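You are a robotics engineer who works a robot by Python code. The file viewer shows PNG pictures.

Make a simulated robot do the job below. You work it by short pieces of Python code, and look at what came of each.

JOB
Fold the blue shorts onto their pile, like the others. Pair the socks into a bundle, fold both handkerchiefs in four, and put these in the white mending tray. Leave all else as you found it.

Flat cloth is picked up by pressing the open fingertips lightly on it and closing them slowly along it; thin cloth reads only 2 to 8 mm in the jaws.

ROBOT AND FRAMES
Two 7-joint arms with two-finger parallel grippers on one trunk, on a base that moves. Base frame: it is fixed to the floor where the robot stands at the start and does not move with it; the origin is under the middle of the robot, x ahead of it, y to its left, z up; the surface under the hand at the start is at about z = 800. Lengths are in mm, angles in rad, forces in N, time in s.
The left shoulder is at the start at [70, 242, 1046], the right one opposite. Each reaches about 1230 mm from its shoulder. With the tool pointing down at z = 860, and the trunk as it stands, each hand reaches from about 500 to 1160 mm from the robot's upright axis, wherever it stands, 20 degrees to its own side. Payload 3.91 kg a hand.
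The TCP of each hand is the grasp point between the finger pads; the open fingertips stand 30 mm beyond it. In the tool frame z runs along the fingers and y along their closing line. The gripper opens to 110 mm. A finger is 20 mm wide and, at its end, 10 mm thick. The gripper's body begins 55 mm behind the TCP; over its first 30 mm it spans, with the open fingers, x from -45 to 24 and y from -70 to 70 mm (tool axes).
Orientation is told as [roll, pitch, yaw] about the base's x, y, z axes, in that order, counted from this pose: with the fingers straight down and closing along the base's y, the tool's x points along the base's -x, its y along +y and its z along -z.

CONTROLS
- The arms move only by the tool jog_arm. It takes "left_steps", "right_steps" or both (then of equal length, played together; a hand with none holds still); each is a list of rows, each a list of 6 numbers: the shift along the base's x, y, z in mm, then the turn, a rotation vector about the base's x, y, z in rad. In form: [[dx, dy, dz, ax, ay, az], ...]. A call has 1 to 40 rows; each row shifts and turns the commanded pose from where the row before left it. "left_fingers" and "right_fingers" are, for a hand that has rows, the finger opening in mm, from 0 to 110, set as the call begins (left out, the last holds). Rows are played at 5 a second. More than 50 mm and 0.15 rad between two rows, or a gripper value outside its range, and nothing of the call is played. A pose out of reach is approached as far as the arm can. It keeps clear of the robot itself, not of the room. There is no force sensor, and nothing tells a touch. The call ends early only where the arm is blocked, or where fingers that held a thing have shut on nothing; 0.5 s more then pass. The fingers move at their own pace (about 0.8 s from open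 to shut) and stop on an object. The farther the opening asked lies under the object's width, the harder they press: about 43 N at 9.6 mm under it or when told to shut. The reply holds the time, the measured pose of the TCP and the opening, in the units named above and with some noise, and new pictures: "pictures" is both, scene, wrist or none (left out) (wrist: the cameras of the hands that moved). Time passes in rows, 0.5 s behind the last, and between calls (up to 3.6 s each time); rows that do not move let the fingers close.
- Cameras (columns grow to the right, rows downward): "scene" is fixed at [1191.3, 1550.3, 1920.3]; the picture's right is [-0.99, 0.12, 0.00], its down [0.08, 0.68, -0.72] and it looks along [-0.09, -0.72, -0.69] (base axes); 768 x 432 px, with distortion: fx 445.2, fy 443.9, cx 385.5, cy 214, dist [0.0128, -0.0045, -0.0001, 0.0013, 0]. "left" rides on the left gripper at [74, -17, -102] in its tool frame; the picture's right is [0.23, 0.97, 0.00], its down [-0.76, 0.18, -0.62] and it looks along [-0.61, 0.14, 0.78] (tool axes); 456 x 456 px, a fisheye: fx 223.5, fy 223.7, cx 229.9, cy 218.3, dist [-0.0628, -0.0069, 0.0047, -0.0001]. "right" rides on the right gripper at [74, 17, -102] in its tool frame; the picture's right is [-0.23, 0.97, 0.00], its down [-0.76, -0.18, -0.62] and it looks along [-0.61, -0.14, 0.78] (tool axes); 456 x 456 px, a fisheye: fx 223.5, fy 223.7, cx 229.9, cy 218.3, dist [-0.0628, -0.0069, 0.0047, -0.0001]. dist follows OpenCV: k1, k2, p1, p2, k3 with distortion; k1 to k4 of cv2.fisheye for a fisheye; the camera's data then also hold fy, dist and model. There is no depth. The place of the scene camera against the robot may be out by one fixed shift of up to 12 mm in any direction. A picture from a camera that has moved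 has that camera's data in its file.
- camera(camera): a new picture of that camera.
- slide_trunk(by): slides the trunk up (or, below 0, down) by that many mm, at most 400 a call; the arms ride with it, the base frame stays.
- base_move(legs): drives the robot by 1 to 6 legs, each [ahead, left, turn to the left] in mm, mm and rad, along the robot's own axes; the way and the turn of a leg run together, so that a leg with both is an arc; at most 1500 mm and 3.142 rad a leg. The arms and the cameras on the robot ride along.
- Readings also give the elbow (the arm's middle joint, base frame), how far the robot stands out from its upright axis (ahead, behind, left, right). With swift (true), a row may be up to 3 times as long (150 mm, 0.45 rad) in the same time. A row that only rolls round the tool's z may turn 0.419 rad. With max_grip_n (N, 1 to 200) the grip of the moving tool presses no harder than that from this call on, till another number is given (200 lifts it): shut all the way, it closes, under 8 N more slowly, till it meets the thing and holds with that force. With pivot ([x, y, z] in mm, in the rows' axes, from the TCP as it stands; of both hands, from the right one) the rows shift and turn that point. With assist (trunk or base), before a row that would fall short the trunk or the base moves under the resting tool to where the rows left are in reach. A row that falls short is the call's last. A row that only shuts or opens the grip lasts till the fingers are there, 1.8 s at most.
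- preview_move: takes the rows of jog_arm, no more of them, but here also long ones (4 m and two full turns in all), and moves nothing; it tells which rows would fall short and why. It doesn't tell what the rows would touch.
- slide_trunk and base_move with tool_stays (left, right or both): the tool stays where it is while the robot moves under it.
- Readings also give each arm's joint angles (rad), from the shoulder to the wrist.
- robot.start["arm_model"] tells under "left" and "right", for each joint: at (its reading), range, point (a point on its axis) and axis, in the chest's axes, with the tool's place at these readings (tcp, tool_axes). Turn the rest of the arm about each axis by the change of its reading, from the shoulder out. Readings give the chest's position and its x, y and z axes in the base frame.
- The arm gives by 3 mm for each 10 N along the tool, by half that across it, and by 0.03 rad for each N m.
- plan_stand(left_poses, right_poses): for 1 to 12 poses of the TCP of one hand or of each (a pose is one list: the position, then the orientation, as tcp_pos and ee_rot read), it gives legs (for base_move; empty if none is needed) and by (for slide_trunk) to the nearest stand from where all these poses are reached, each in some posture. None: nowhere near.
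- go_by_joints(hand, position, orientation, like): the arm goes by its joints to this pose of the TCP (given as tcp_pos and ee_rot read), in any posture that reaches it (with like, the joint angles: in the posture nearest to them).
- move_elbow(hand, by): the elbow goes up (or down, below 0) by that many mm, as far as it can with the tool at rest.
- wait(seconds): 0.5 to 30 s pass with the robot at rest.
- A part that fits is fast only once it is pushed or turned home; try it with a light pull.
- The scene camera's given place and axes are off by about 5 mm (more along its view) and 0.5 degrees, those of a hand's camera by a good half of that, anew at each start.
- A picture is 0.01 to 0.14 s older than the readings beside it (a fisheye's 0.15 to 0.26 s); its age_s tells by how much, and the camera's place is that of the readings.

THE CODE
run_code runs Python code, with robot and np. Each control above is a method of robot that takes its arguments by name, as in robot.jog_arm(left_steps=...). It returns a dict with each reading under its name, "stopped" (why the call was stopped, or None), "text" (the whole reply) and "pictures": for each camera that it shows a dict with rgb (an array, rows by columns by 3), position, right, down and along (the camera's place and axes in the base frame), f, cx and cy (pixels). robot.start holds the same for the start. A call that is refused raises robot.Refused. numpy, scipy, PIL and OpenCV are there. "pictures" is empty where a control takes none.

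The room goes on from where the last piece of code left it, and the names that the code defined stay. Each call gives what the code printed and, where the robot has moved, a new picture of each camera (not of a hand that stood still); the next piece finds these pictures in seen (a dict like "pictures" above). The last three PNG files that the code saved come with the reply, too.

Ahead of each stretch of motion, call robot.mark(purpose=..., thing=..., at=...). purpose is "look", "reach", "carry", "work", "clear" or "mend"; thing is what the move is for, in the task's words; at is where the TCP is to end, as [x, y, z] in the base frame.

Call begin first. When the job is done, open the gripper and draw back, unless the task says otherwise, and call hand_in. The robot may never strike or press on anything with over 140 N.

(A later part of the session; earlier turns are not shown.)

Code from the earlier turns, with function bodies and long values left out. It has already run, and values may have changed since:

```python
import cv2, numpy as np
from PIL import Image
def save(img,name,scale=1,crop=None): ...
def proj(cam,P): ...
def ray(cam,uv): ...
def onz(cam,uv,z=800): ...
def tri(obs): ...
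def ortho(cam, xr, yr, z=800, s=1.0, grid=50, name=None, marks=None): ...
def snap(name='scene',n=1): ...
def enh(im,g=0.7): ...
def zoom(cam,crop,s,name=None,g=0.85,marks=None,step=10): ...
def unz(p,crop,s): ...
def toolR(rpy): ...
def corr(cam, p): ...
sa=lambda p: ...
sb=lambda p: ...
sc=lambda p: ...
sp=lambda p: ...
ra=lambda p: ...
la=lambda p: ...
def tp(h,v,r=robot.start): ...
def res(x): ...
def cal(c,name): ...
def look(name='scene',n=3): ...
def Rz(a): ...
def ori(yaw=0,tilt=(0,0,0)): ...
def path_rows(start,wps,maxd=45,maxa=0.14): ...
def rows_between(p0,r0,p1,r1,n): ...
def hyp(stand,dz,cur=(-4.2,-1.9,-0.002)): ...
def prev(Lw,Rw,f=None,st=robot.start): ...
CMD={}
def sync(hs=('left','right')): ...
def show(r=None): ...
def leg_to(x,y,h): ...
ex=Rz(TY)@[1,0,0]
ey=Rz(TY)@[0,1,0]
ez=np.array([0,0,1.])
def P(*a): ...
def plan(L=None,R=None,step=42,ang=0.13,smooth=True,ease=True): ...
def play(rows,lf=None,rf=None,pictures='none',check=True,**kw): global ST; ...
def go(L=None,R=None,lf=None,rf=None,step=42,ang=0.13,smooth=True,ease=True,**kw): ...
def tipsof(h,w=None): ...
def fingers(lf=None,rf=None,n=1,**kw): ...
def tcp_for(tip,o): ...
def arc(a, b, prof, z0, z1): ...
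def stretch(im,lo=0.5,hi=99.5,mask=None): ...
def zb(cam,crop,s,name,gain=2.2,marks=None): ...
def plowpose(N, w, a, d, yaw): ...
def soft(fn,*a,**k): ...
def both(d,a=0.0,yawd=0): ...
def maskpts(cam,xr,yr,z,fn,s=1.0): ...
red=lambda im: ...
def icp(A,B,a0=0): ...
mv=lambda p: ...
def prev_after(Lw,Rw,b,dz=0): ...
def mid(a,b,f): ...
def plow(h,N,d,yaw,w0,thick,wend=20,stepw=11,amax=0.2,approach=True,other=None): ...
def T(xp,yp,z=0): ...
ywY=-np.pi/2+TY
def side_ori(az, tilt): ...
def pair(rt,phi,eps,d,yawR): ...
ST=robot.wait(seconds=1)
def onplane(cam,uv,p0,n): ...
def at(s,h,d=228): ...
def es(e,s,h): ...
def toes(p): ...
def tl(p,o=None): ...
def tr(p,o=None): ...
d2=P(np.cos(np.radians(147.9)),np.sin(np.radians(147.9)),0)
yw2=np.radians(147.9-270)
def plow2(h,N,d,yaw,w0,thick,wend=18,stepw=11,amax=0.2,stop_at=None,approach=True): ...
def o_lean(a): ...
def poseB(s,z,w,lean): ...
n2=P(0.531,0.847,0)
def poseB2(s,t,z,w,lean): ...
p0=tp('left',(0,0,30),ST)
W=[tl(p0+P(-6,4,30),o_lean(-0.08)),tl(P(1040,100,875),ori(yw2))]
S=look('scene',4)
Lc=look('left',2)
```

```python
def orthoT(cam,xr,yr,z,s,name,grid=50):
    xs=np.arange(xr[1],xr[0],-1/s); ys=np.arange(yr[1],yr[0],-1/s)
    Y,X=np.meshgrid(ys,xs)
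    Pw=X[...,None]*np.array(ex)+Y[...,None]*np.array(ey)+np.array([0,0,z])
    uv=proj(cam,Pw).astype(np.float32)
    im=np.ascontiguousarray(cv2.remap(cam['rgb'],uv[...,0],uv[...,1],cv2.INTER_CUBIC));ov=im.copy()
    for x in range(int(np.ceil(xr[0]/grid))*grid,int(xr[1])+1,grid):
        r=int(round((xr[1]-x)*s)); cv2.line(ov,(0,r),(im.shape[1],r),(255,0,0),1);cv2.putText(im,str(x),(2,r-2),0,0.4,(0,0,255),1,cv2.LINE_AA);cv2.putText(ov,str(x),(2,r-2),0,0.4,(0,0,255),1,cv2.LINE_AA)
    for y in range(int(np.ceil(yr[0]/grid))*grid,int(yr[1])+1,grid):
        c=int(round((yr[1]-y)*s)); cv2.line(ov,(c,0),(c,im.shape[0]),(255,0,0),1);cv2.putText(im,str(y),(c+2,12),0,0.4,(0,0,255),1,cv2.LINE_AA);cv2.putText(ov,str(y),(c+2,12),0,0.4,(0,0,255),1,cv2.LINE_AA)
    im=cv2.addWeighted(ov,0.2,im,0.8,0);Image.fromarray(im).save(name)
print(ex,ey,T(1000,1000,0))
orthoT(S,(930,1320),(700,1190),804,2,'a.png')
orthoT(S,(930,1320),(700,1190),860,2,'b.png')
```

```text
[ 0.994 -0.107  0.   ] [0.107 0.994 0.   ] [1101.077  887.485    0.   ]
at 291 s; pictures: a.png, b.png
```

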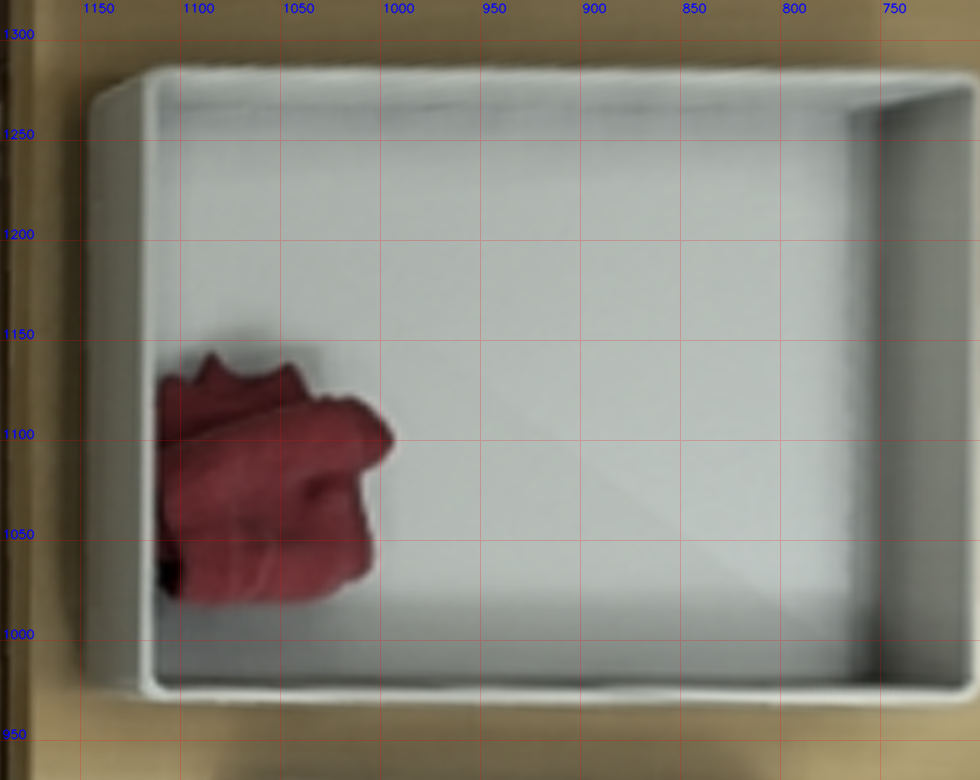

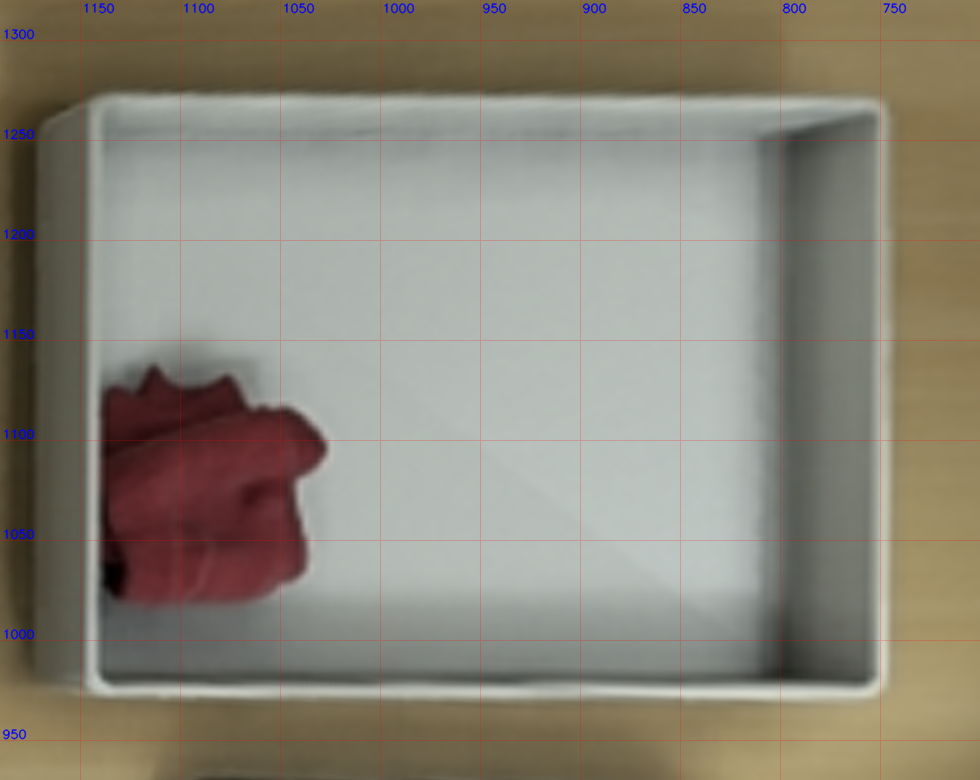

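```python
M=P(1031,104,0)
N=M-43*d2+P(0,0,799.4)
robot.mark(purpose='reach',thing='green handkerchief',at=plowpose(N,60,0.03,d2,yw2)[0].tolist())
p=plowpose(N,60,2.4/70,d2,yw2)
go(L=[(p[0]+[0,0,20],p[1]),p],lf=60,step=20)
print(ST['left_tcp_pos'],CMD['left'][0])
plow2('left',N,d2,yw2,60,2.4,wend=20,approach=False)
Lc=look('left',2)
Image.fromarray(cv2.resize(enh(Lc['rgb'],0.85),None,fx=2,fy=2,interpolation=cv2.INTER_CUBIC)).save('b.png')
```

```text
[1041.6, 97.1, 831.7] [1041.156   97.629  828.354]
50.0 [1044.1, 95.5, 831.6]
40.1 [1049.8, 92.1, 831.7]
30.9 [1052.2, 91.1, 831.8]
STOPPED stopped in row 1 (left hand): the held thing left the tool; the commanded pose is now the measured one
18.7 [1057.5, 88.2, 832.0]
at 296 s; pictures: scene, left, b.png
```

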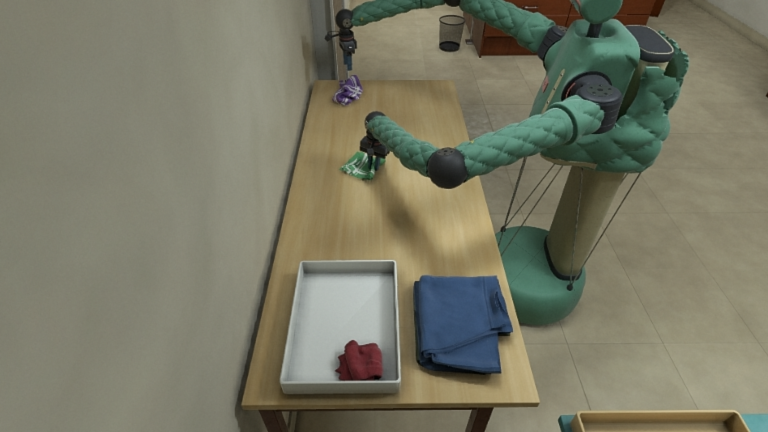

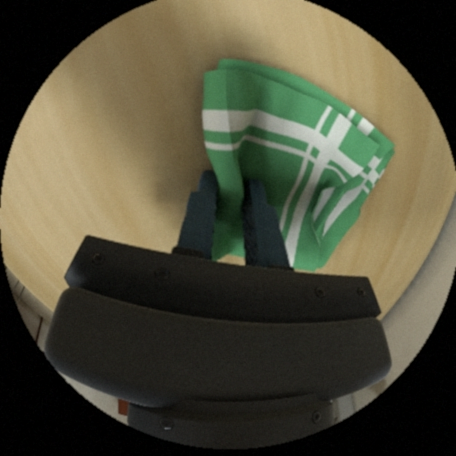

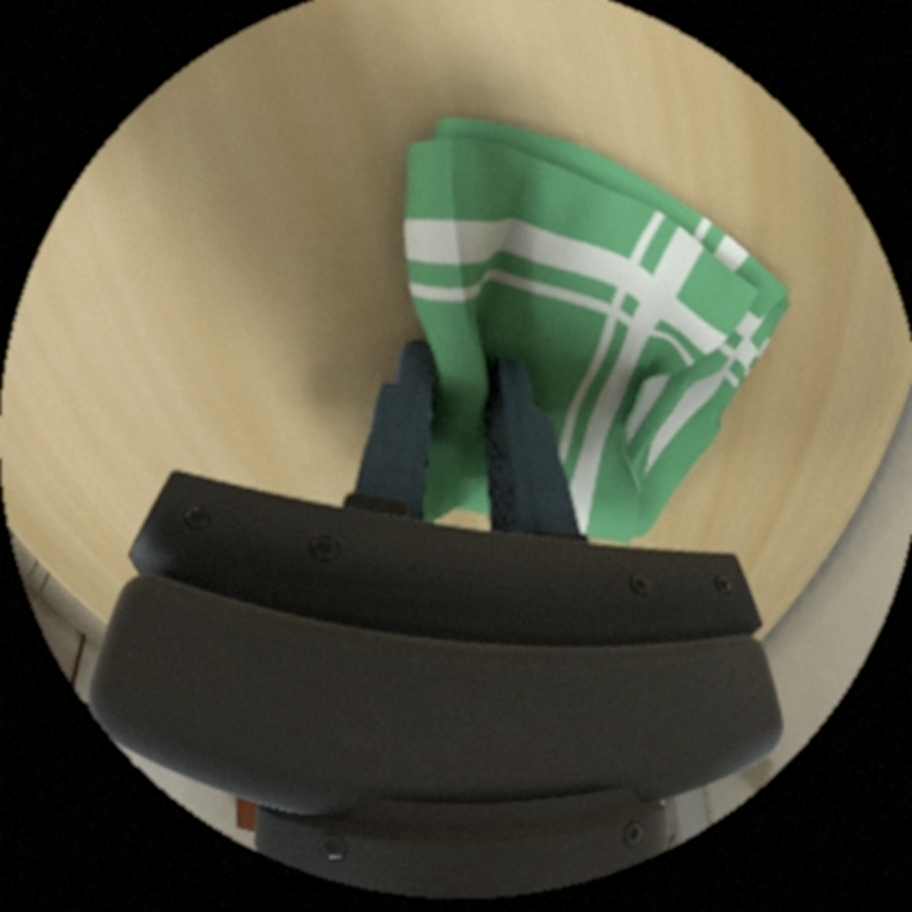

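```python
soft(go,ease=False,check=False,L=[plowpose(N+P(0,0,1.0),8,2.4/30,d2,yw2)],lf=8.0)
soft(fingers,lf=2.0,n=2)
print(ST['left_gripper_width'])
p0=tp('left',(0,0,30),ST)
W=[tl(p0+P(0,0,45)-8*d2,ori(yw2)),tl(p0+P(0,0,150)-20*d2+P(0,25,0),ori(yw2+0.08))]
robot.mark(purpose='carry',thing='green handkerchief',at=W[-1][0].tolist())
go(L=W,step=28)
show()
S=look('scene',4);Lc=look('left',2)
uv=proj(S,tp('left',(0,0,30),ST)).astype(int)
zoom(S,(uv[0]-50,uv[1]-40,uv[0]+50,uv[1]+60),8,'a.png')
Image.fromarray(cv2.resize(enh(Lc['rgb'],0.85),None,fx=2,fy=2,interpolation=cv2.INTER_CUBIC)).save('b.png')
```

```text
8.5
left [1080.0, 97.0, 982.6] [0.0, 0.0, -2.049] w 7.1 cmd [1080.4   97.2  982.8] q [ 1.63  0.58 -1.68  1.67  1.6  -1.48 -0.8 ] elb [876.0, 563.0, 1218.9]
right [1119.8, -499.3, 1001.0] [0.002, 0.0, -2.943] w 59.8 cmd [1120.  -499.5 1000.9] q [ 1.85  0.8  -2.06  1.17 -1.28  1.37 -0.07] elb [614.0, -524.0, 1287.0]
t 299.1 base [260.7, 152.4, -0.164] chest [272.0, 146.3, 1195.0]
at 300 s; pictures: scene, left, a.png, b.png
```

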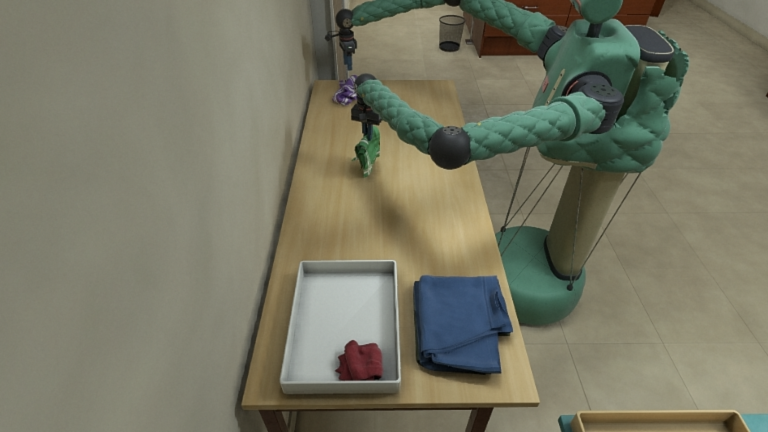

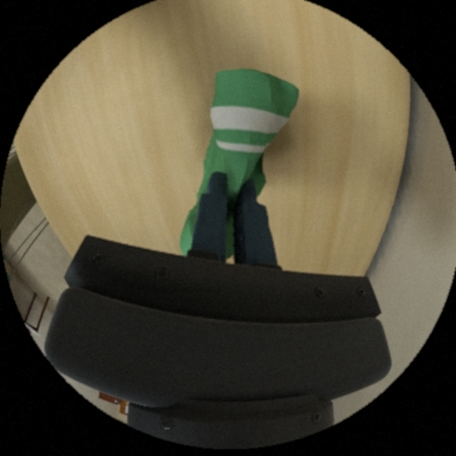

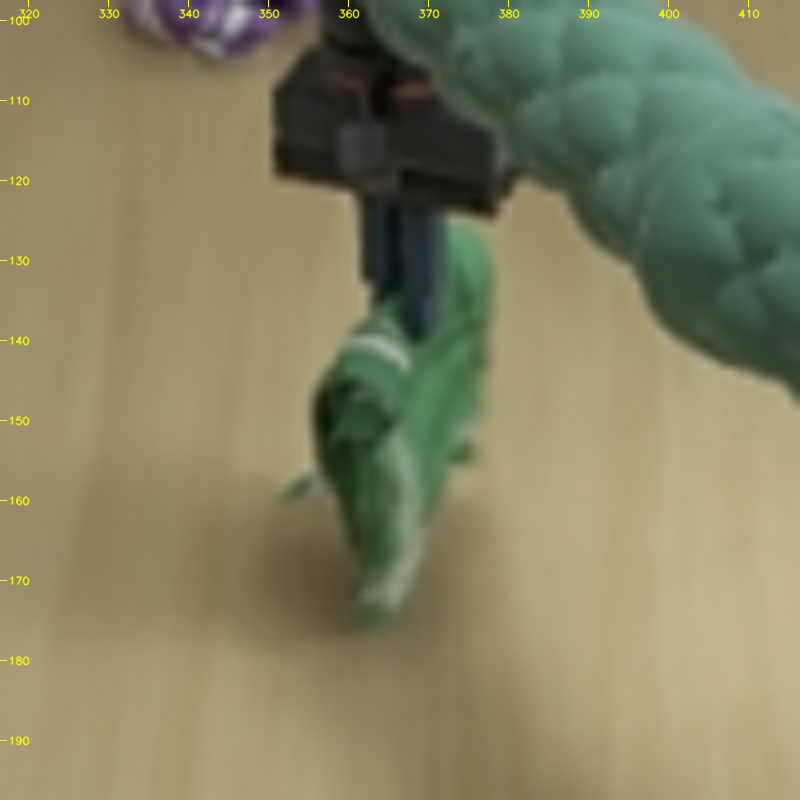

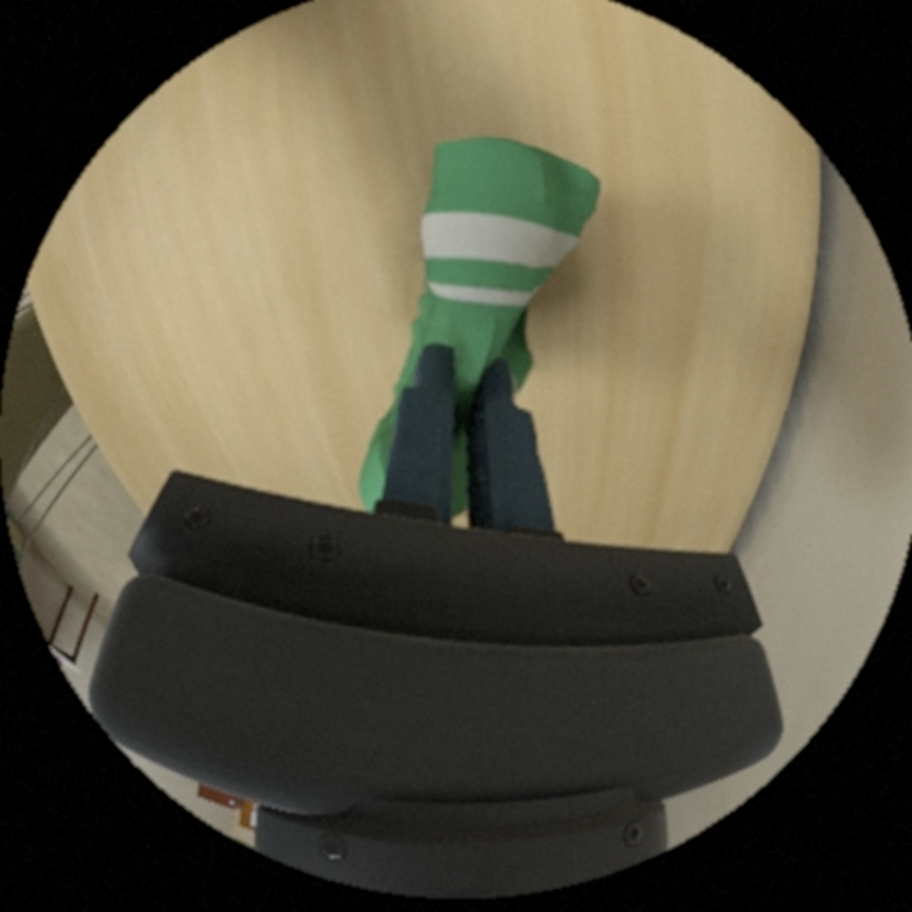

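```python
exv=np.array(ex,float);eyv=np.array(ey,float)
def oT(lean): return ori(ywY,lean*np.cross(ez,-exv))
print(oT(0.4).apply([0,0,1]))
yg=972
W=[tl(P(1140,350,1000),ori(-1.85,0.1*np.cross(ez,-exv))),tl(T(1190,780,1003),oT(0.3)),tl(T(1222,945,985),oT(0.4)),tl(T(1228,yg,935),oT(0.4))]
W2=[tl(T(1200,yg,880),oT(0.42)),tl(T(1172,yg,840),oT(0.45)),tl(T(1150,yg,815),oT(0.45))]
rows=plan(L=W+W2,step=42)
print(len(rows['left']),robot.preview_move(left_steps=rows['left'].tolist())['text'][:400])
```

```text
[-0.387  0.042  0.921]
24 every row is in reach
at 302 s; pictures: scene
```

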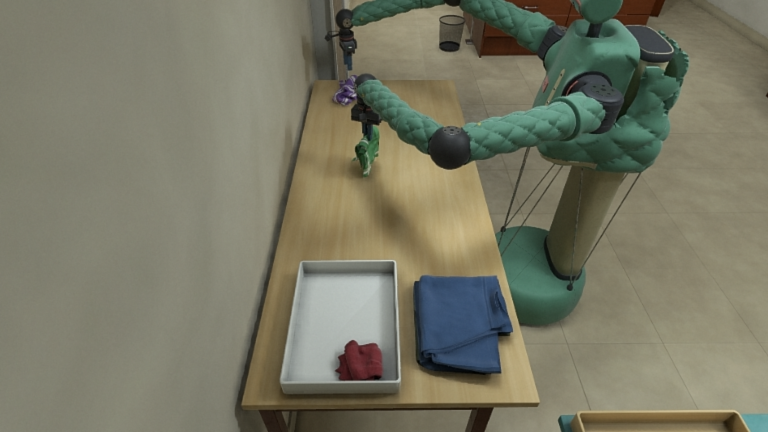

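```python
W=[tl(P(1140,350,1000),ori(-1.85,0.1*np.cross(ez,-exv))),tl(T(1185,780,1003),oT(0.3)),tl(T(1208,940,985),oT(0.35)),tl(T(1215,yg,945),oT(0.35))]
robot.mark(purpose='carry',thing='green handkerchief',at=tl(T(1150,yg,815),oT(0.45))[0].tolist())
go(L=W,step=42)
show()
S=look('scene',4);Lc=look('left',2)
tipw=tp('left',(0,0,30),ST)
uv=proj(S,tipw).astype(int)
zoom(S,(uv[0]-60,uv[1]-40,uv[0]+70,uv[1]+90),7,'a.png',marks=[proj(S,tipw-P(0,0,k)) for k in (0,50,100,141)])
Image.fromarray(cv2.resize(enh(Lc['rgb'],0.85),None,fx=2,fy=2,interpolation=cv2.INTER_CUBIC)).save('b.png')
```

```text
left [1302.0, 838.5, 972.4] [0.353, -0.003, -1.676] w 7.1 cmd [1301.6  837.8  973.2] q [ 1.55  1.07 -1.62  0.86  1.67 -1.16 -1.74] elb [729.0, 782.0, 1187.0]
right [1119.5, -497.0, 1002.0] [0.004, 0.0, -2.943] w 59.8 cmd [1120.  -499.5 1000.9] q [ 1.85  0.8  -2.07  1.17 -1.28  1.37 -0.07] elb [614.0, -524.0, 1286.0]
t 307.5 base [260.7, 152.4, -0.164] chest [271.6, 150.5, 1192.7]
at 307 s; pictures: scene, left, a.png, b.png
```

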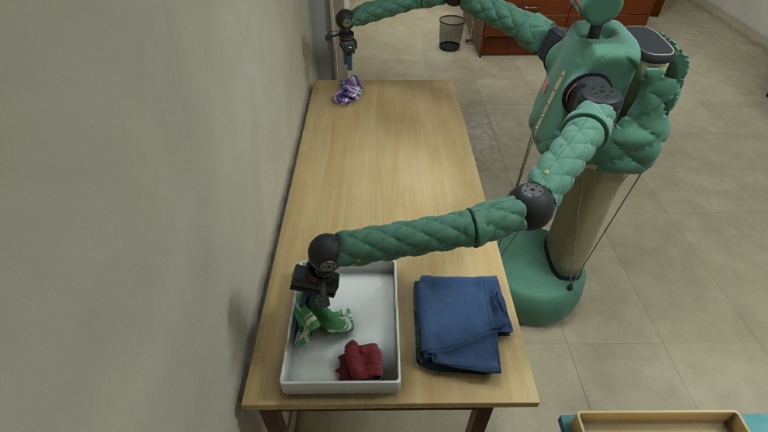

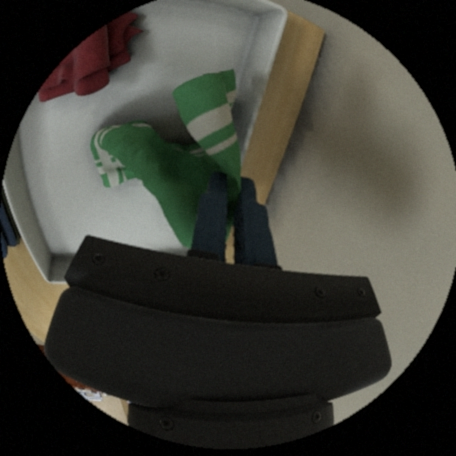

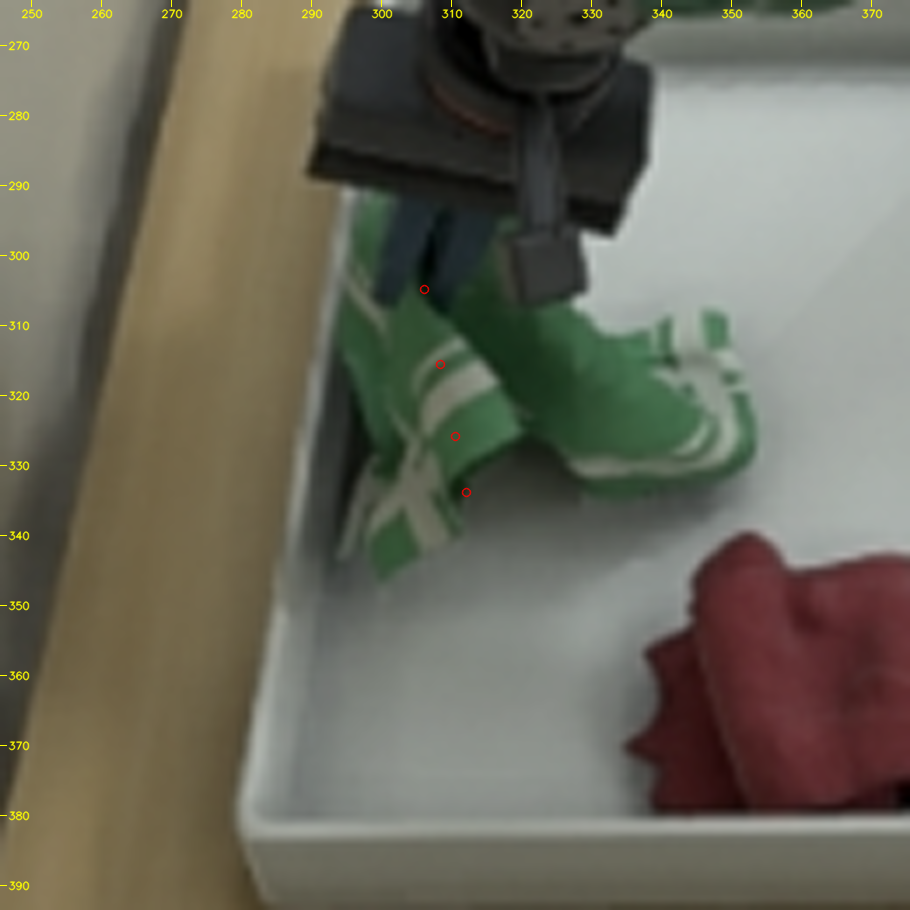

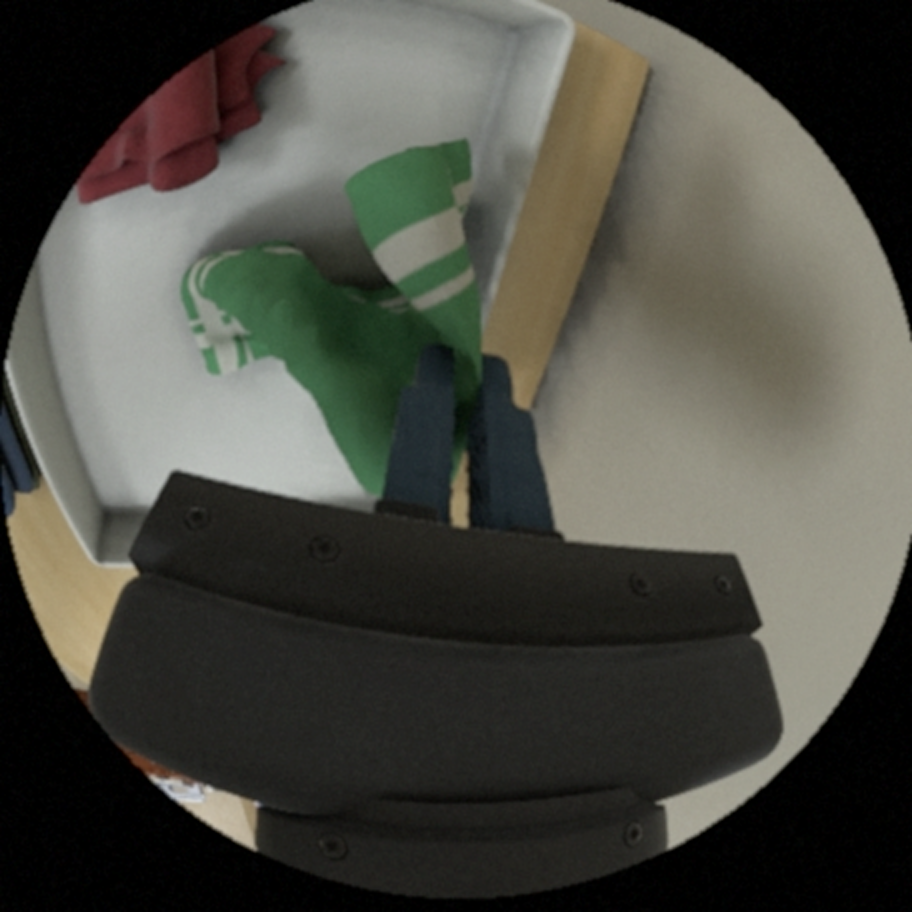

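```python
def toT(p): return np.round([np.dot(p,exv),np.dot(p,eyv),p[2]],0)
S=look('scene',6);Lc=look('left',3)
zoom(S,(280,280,370,360),11,'a.png')
zoom(Lc,(70,50,270,260),4.5,'b.png')
for a,b in [((346,316),(108,164)),((349,308.5),(106,186)),((328,330.5),(148,125)),((300,345.5),(233,70)),((320,325),(173,93))]:
    p,r=tri([(S,a),(Lc,b)]);print(toT(p),r)
print(toT(tipw))
```

```text
[1119.  935.  833.] [array([-0.,  0.]), array([-0.,  0.])]
[1113.  898.  818.] [array([ 0.1, -0.3]), array([ 0.1, -0.7])]
[1165.  979.  831.] [array([ 0.9, -0.3]), array([ 2.2, -0.6])]
[1229. 1049.  868.] [array([1. , 0.5]), array([3. , 1.5])]
[1172. 1030.  937.] [array([0.9, 0. ]), array([4.3, 0.1])]
[1215.  973.  944.]
at 307 s; pictures: a.png, b.png
```

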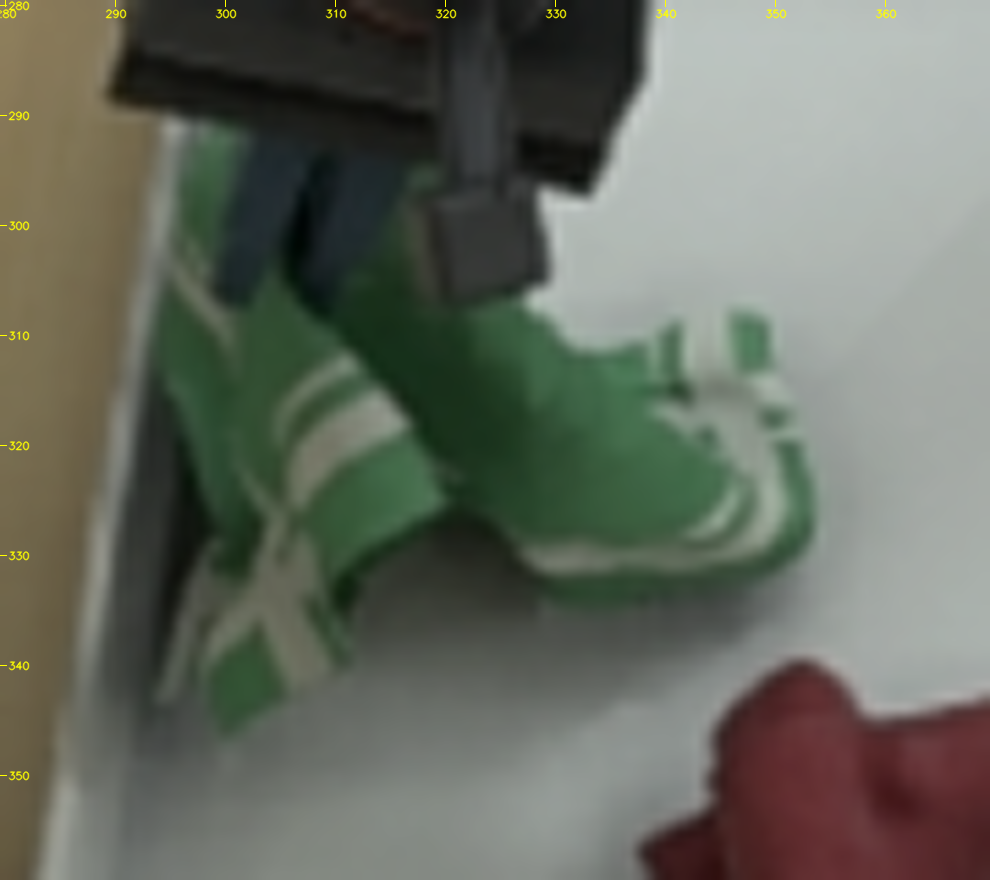

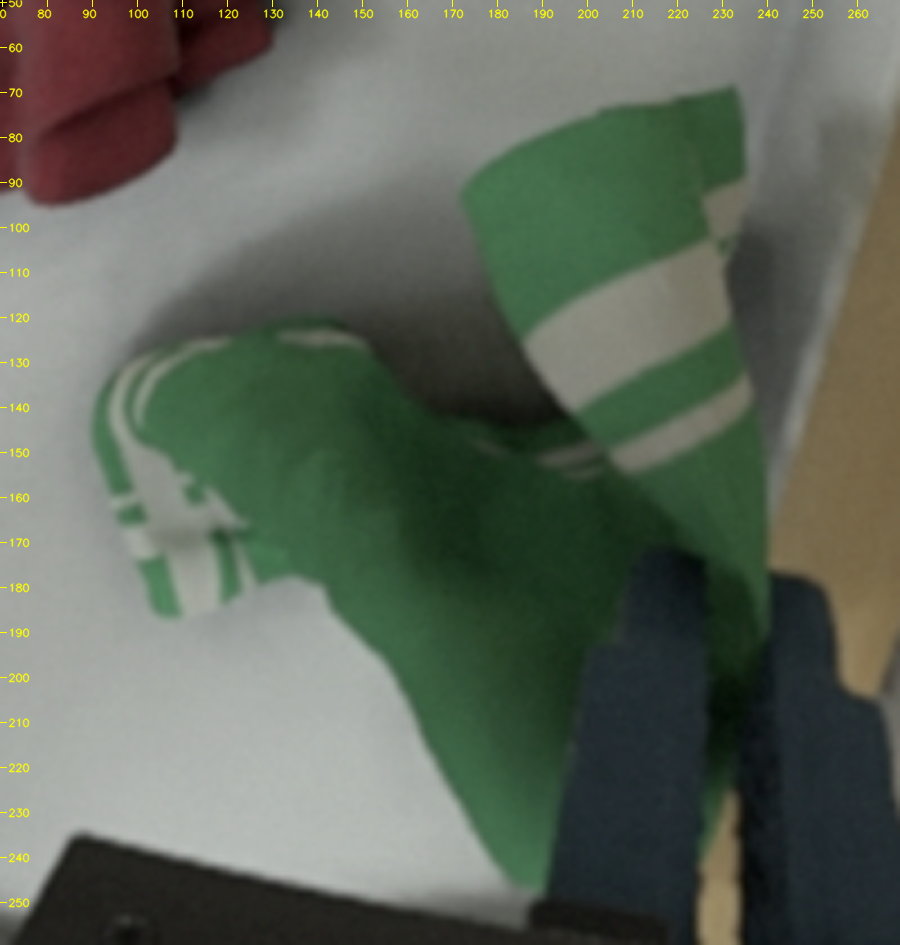

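```python
W=[tl(T(1200,yg-5,1030),oT(0.3))]
robot.mark(purpose='mend',thing='green handkerchief',at=W[-1][0].tolist())
go(L=W,step=25)
ST=robot.wait(seconds=1.0)
show()
S=look('scene',6);Lc=look('left',3)
tipw=tp('left',(0,0,30),ST)
zoom(S,(270,255,370,355),9,'a.png',marks=[proj(S,tipw-P(0,0,k)) for k in (0,50,100,150,200)])
zoom(Lc,(110,40,330,280),4,'b.png',marks=[proj(Lc,tipw-P(0,0,k)) for k in (0,50,100,150,200)])
```

```text
left [1287.1, 834.9, 1058.1] [0.304, -0.005, -1.679] w 7.1 cmd [1287.6  834.3 1058.7] q [ 1.69  1.09 -1.66  0.89  1.65 -1.31 -1.72] elb [720.0, 789.0, 1223.0]
right [1119.7, -497.0, 1001.8] [0.004, 0.0, -2.943] w 59.8 cmd [1120.  -499.5 1000.9] q [ 1.84  0.8  -2.06  1.17 -1.28  1.38 -0.07] elb [614.0, -524.0, 1283.0]
t 310.7 base [260.7, 152.4, -0.164] chest [271.6, 150.5, 1191.1]
at 311 s; pictures: scene, left, a.png, b.png
```

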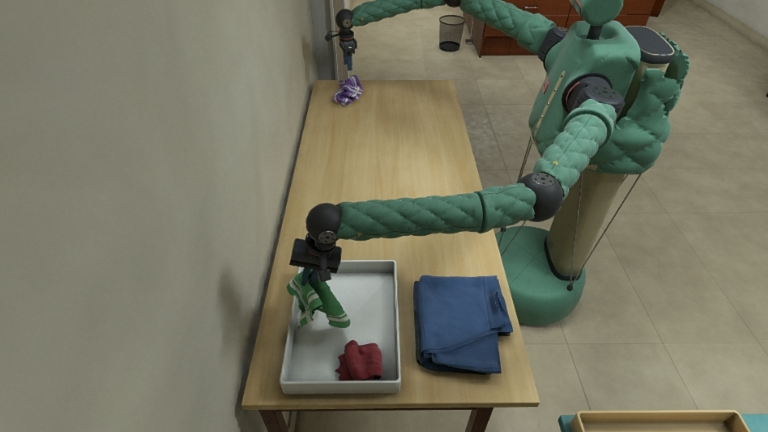

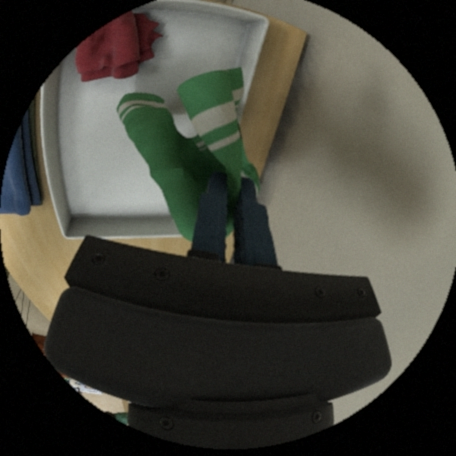

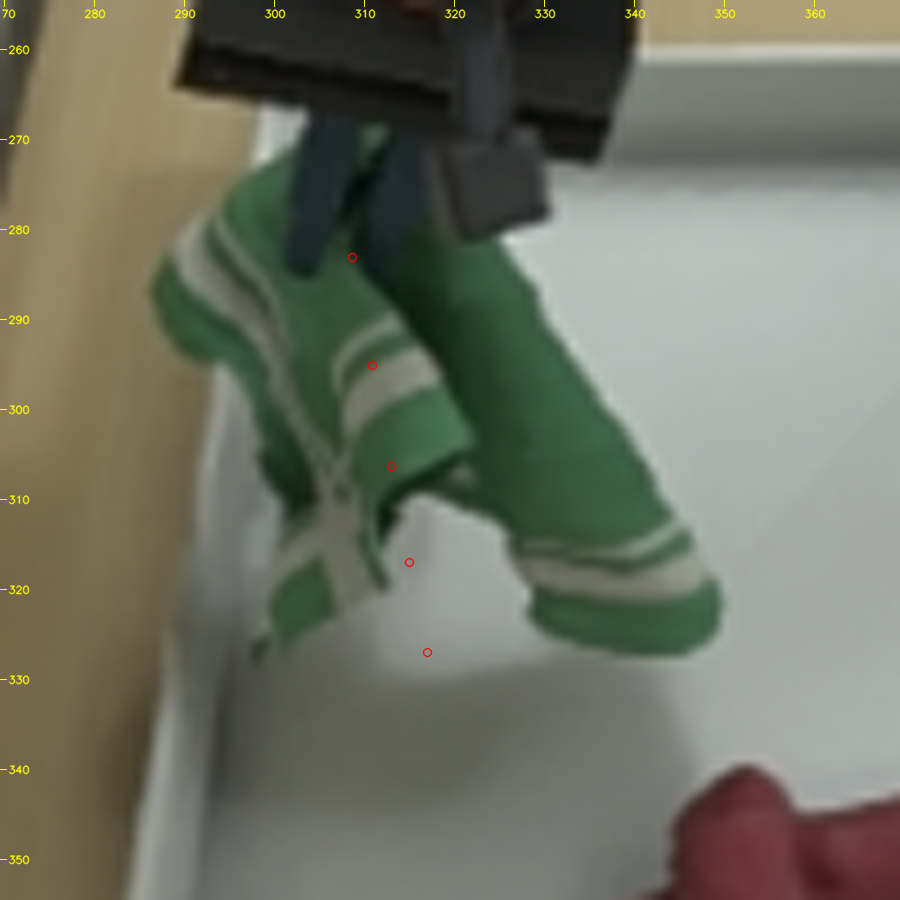

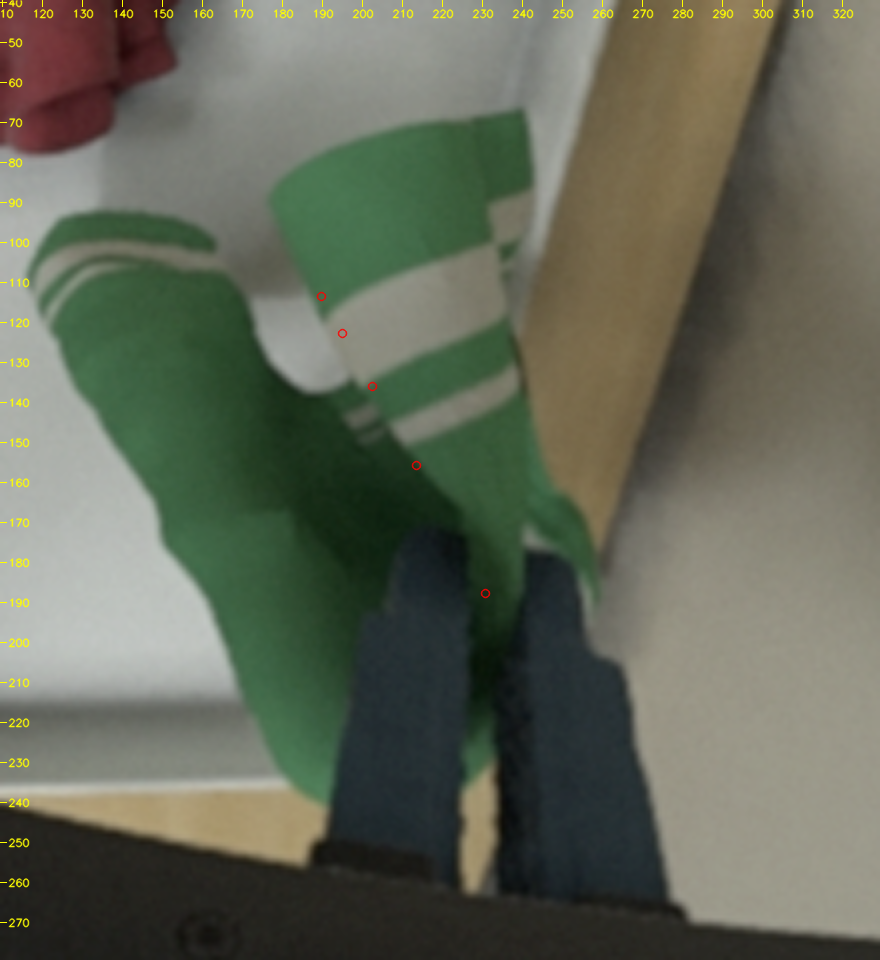

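```python
for nm,a,b in [('rim far',(327,318),(164,104)),('rim near',(348,319),(118,111)),('rim mid',(338,319),(140,101)),('stripe in',(321,307),(199,144)),('top corner',(300.5,327),(240,67)),('crest',(322,303.5),(177,90)),('end closed',(287,286),(257,175))]:
    p,r=tri([(S,a),(Lc,b)]);print(nm,toT(p),r)
print(toT(tipw),toT(Lc['position']),toT(S['position']))
Rc=look('right',2)
uv=proj(Rc,tipw);print(uv)
Image.fromarray(cv2.resize(enh(Rc['rgb'],0.85),None,fx=2,fy=2,interpolation=cv2.INTER_CUBIC)).save('b.png')
```

```text
rim far [1158.  998.  921.] [array([ 1.1, -0.2]), array([ 2.7, -0.4])]
rim near [1106.  986.  897.] [array([ 0.7, -0.4]), array([ 1.6, -1. ])]
rim mid [1131. 1000.  919.] [array([ 0.4, -0.1]), array([ 1. , -0.3])]
stripe in [1190.  958.  920.] [array([-3.6, -1.5]), array([-8.5, -3.9])]
top corner [1216. 1048.  955.] [array([1.5, 0.5]), array([4. , 1.7])]
crest [1158. 1028. 1027.] [array([ 1.2, -0.1]), array([ 5.2, -0. ])]
end closed [1266.  932.  960.] [array([1.3, 2.9]), array([3.1, 6.9])]
[1200.  967. 1029.] [1144. 1043. 1146.] [1019. 1662. 1923.]
[-1000. -1000.]
at 311 s; pictures: b.png
```

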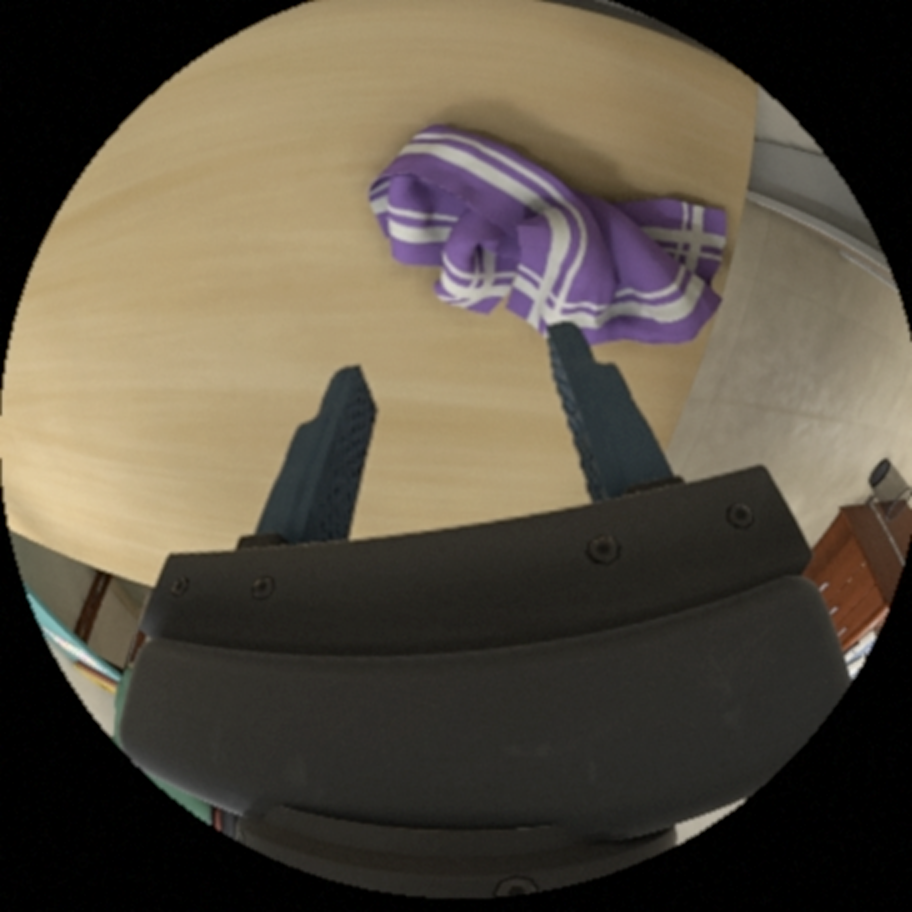

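```python
W=[tl(T(1185,880,990),oT(0.25)),tl(T(1170,740,988),oT(0.2)),tl(T(1130,600,1015),oT(0.1)),tl(T(1080,500,1030),oT(0.0))]
robot.mark(purpose='mend',thing='green handkerchief',at=W[-1][0].tolist())
go(L=W,step=36)
ST=robot.wait(seconds=1.0)
show()
S=look('scene',6);Lc=look('left',3)
tipw=tp('left',(0,0,30),ST)
uv=proj(S,tipw).astype(int)
zoom(S,(uv[0]-45,uv[1]-25,uv[0]+45,uv[1]+70),10,'a.png',marks=[proj(S,tipw-P(0,0,k)) for k in (0,50,100,150,200)])
zoom(Lc,(110,40,330,280),4,'b.png',marks=[proj(Lc,tipw-P(0,0,k)) for k in (0,50,100,150,200)])
```

```text
left [1127.1, 382.5, 1060.1] [0.003, -0.003, -1.677] w 6.8 cmd [1127.2  381.8 1060. ] q [ 1.72  0.97 -1.66  1.68  1.65 -1.58 -0.8 ] elb [764.0, 744.0, 1244.0]
right [1119.5, -498.1, 1001.2] [0.002, 0.0, -2.943] w 59.8 cmd [1120.  -499.5 1000.9] q [ 1.84  0.8  -2.06  1.17 -1.29  1.37 -0.07] elb [614.0, -524.0, 1286.0]
t 315.8 base [260.7, 152.4, -0.164] chest [271.5, 148.4, 1195.3]
at 316 s; pictures: scene, left, a.png, b.png
```

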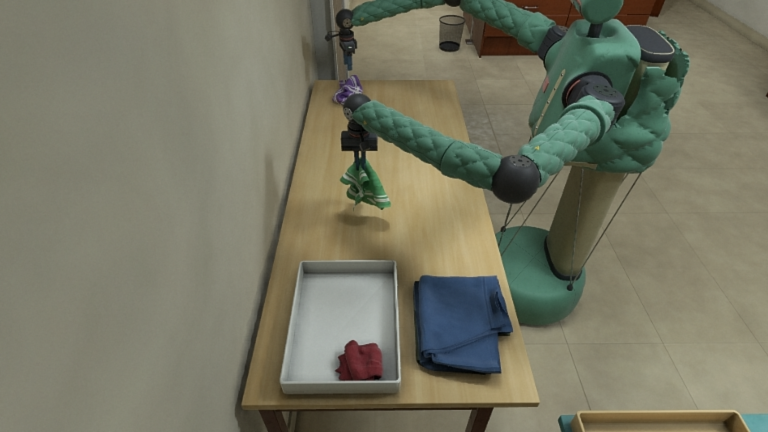

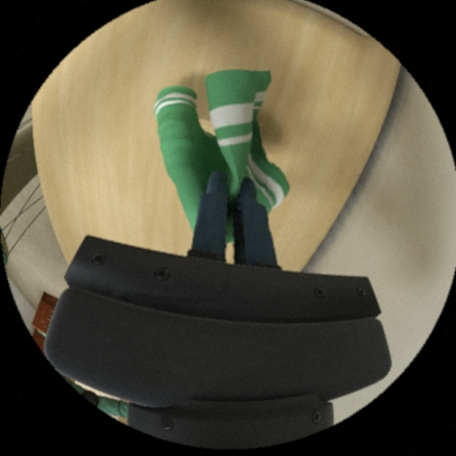

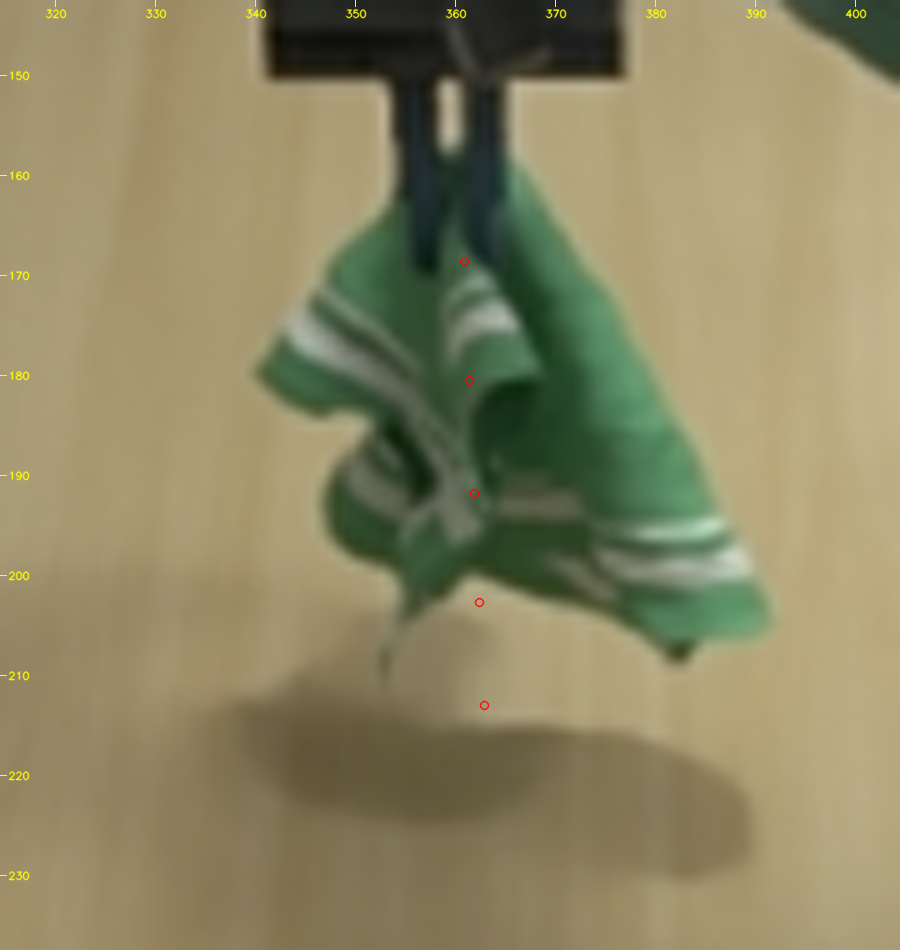

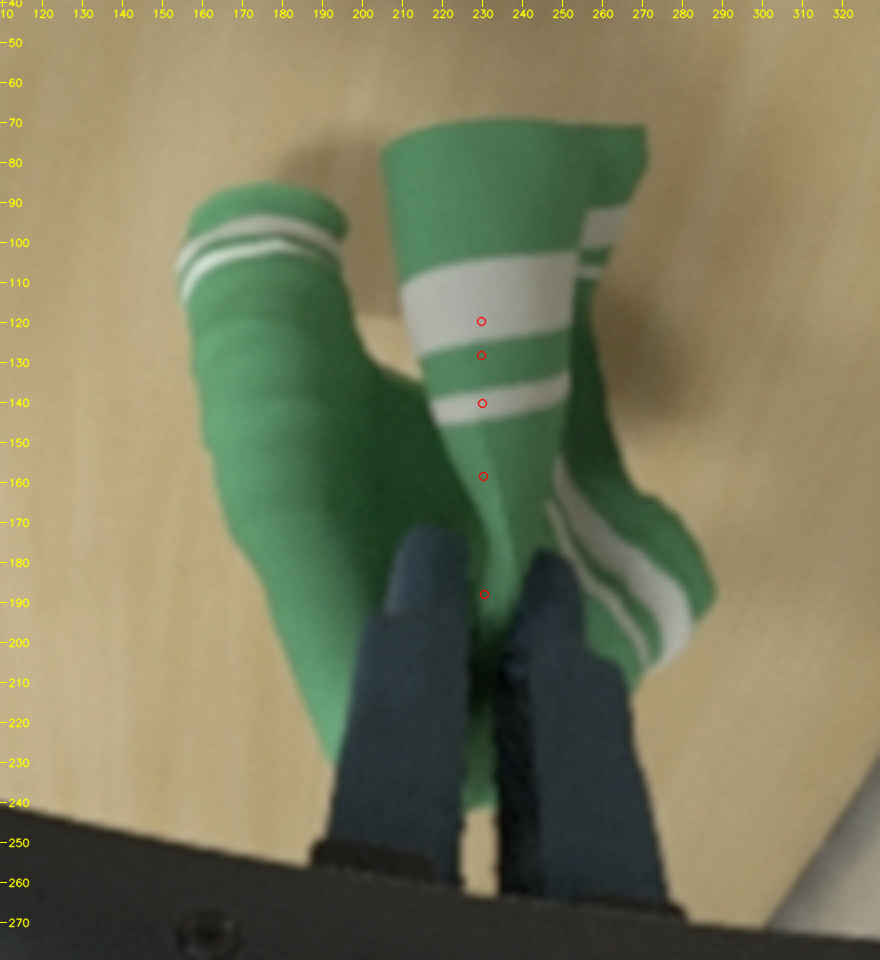

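```python
W=[tl(T(990,380,1020),ori(ywY+0.8)),tl(T(930,300,1005),ori(ywY+1.5))]
robot.mark(purpose='mend',thing='green handkerchief',at=W[-1][0].tolist())
go(L=W,step=30)
ST=robot.wait(seconds=0.8)
show()
S=look('scene',6);Lc=look('left',3)
tipw=tp('left',(0,0,30),ST)
uv=proj(S,tipw).astype(int)
zoom(S,(uv[0]-45,uv[1]-25,uv[0]+45,uv[1]+70),10,'a.png',marks=[proj(S,tipw-P(0,0,k)) for k in (0,50,100,150,200)])
zoom(Lc,(110,40,330,280),4,'b.png',marks=[proj(Lc,tipw-P(0,0,k)) for k in (0,50,100,150,200)])
orthoT(S,(500,1400),(-700,700),800,0.7,'c.png',grid=100)
```

```text
left [955.9, 199.0, 1035.6] [0.002, 0.002, -0.18] w 2.0 cmd [ 956.7  199.  1035. ] q [ 1.74  0.83 -1.7   2.05  1.66 -1.51  1.2 ] elb [811.0, 684.0, 1256.0]
right [1119.3, -499.0, 1000.8] [0.002, 0.0, -2.943] w 59.8 cmd [1120.  -499.5 1000.9] q [ 1.84  0.8  -2.06  1.17 -1.29  1.37 -0.07] elb [614.0, -524.0, 1285.0]
t 320.4 base [260.7, 152.4, -0.164] chest [271.2, 147.3, 1193.7]
at 321 s; pictures: scene, left, a.png, b.png, c.png
```

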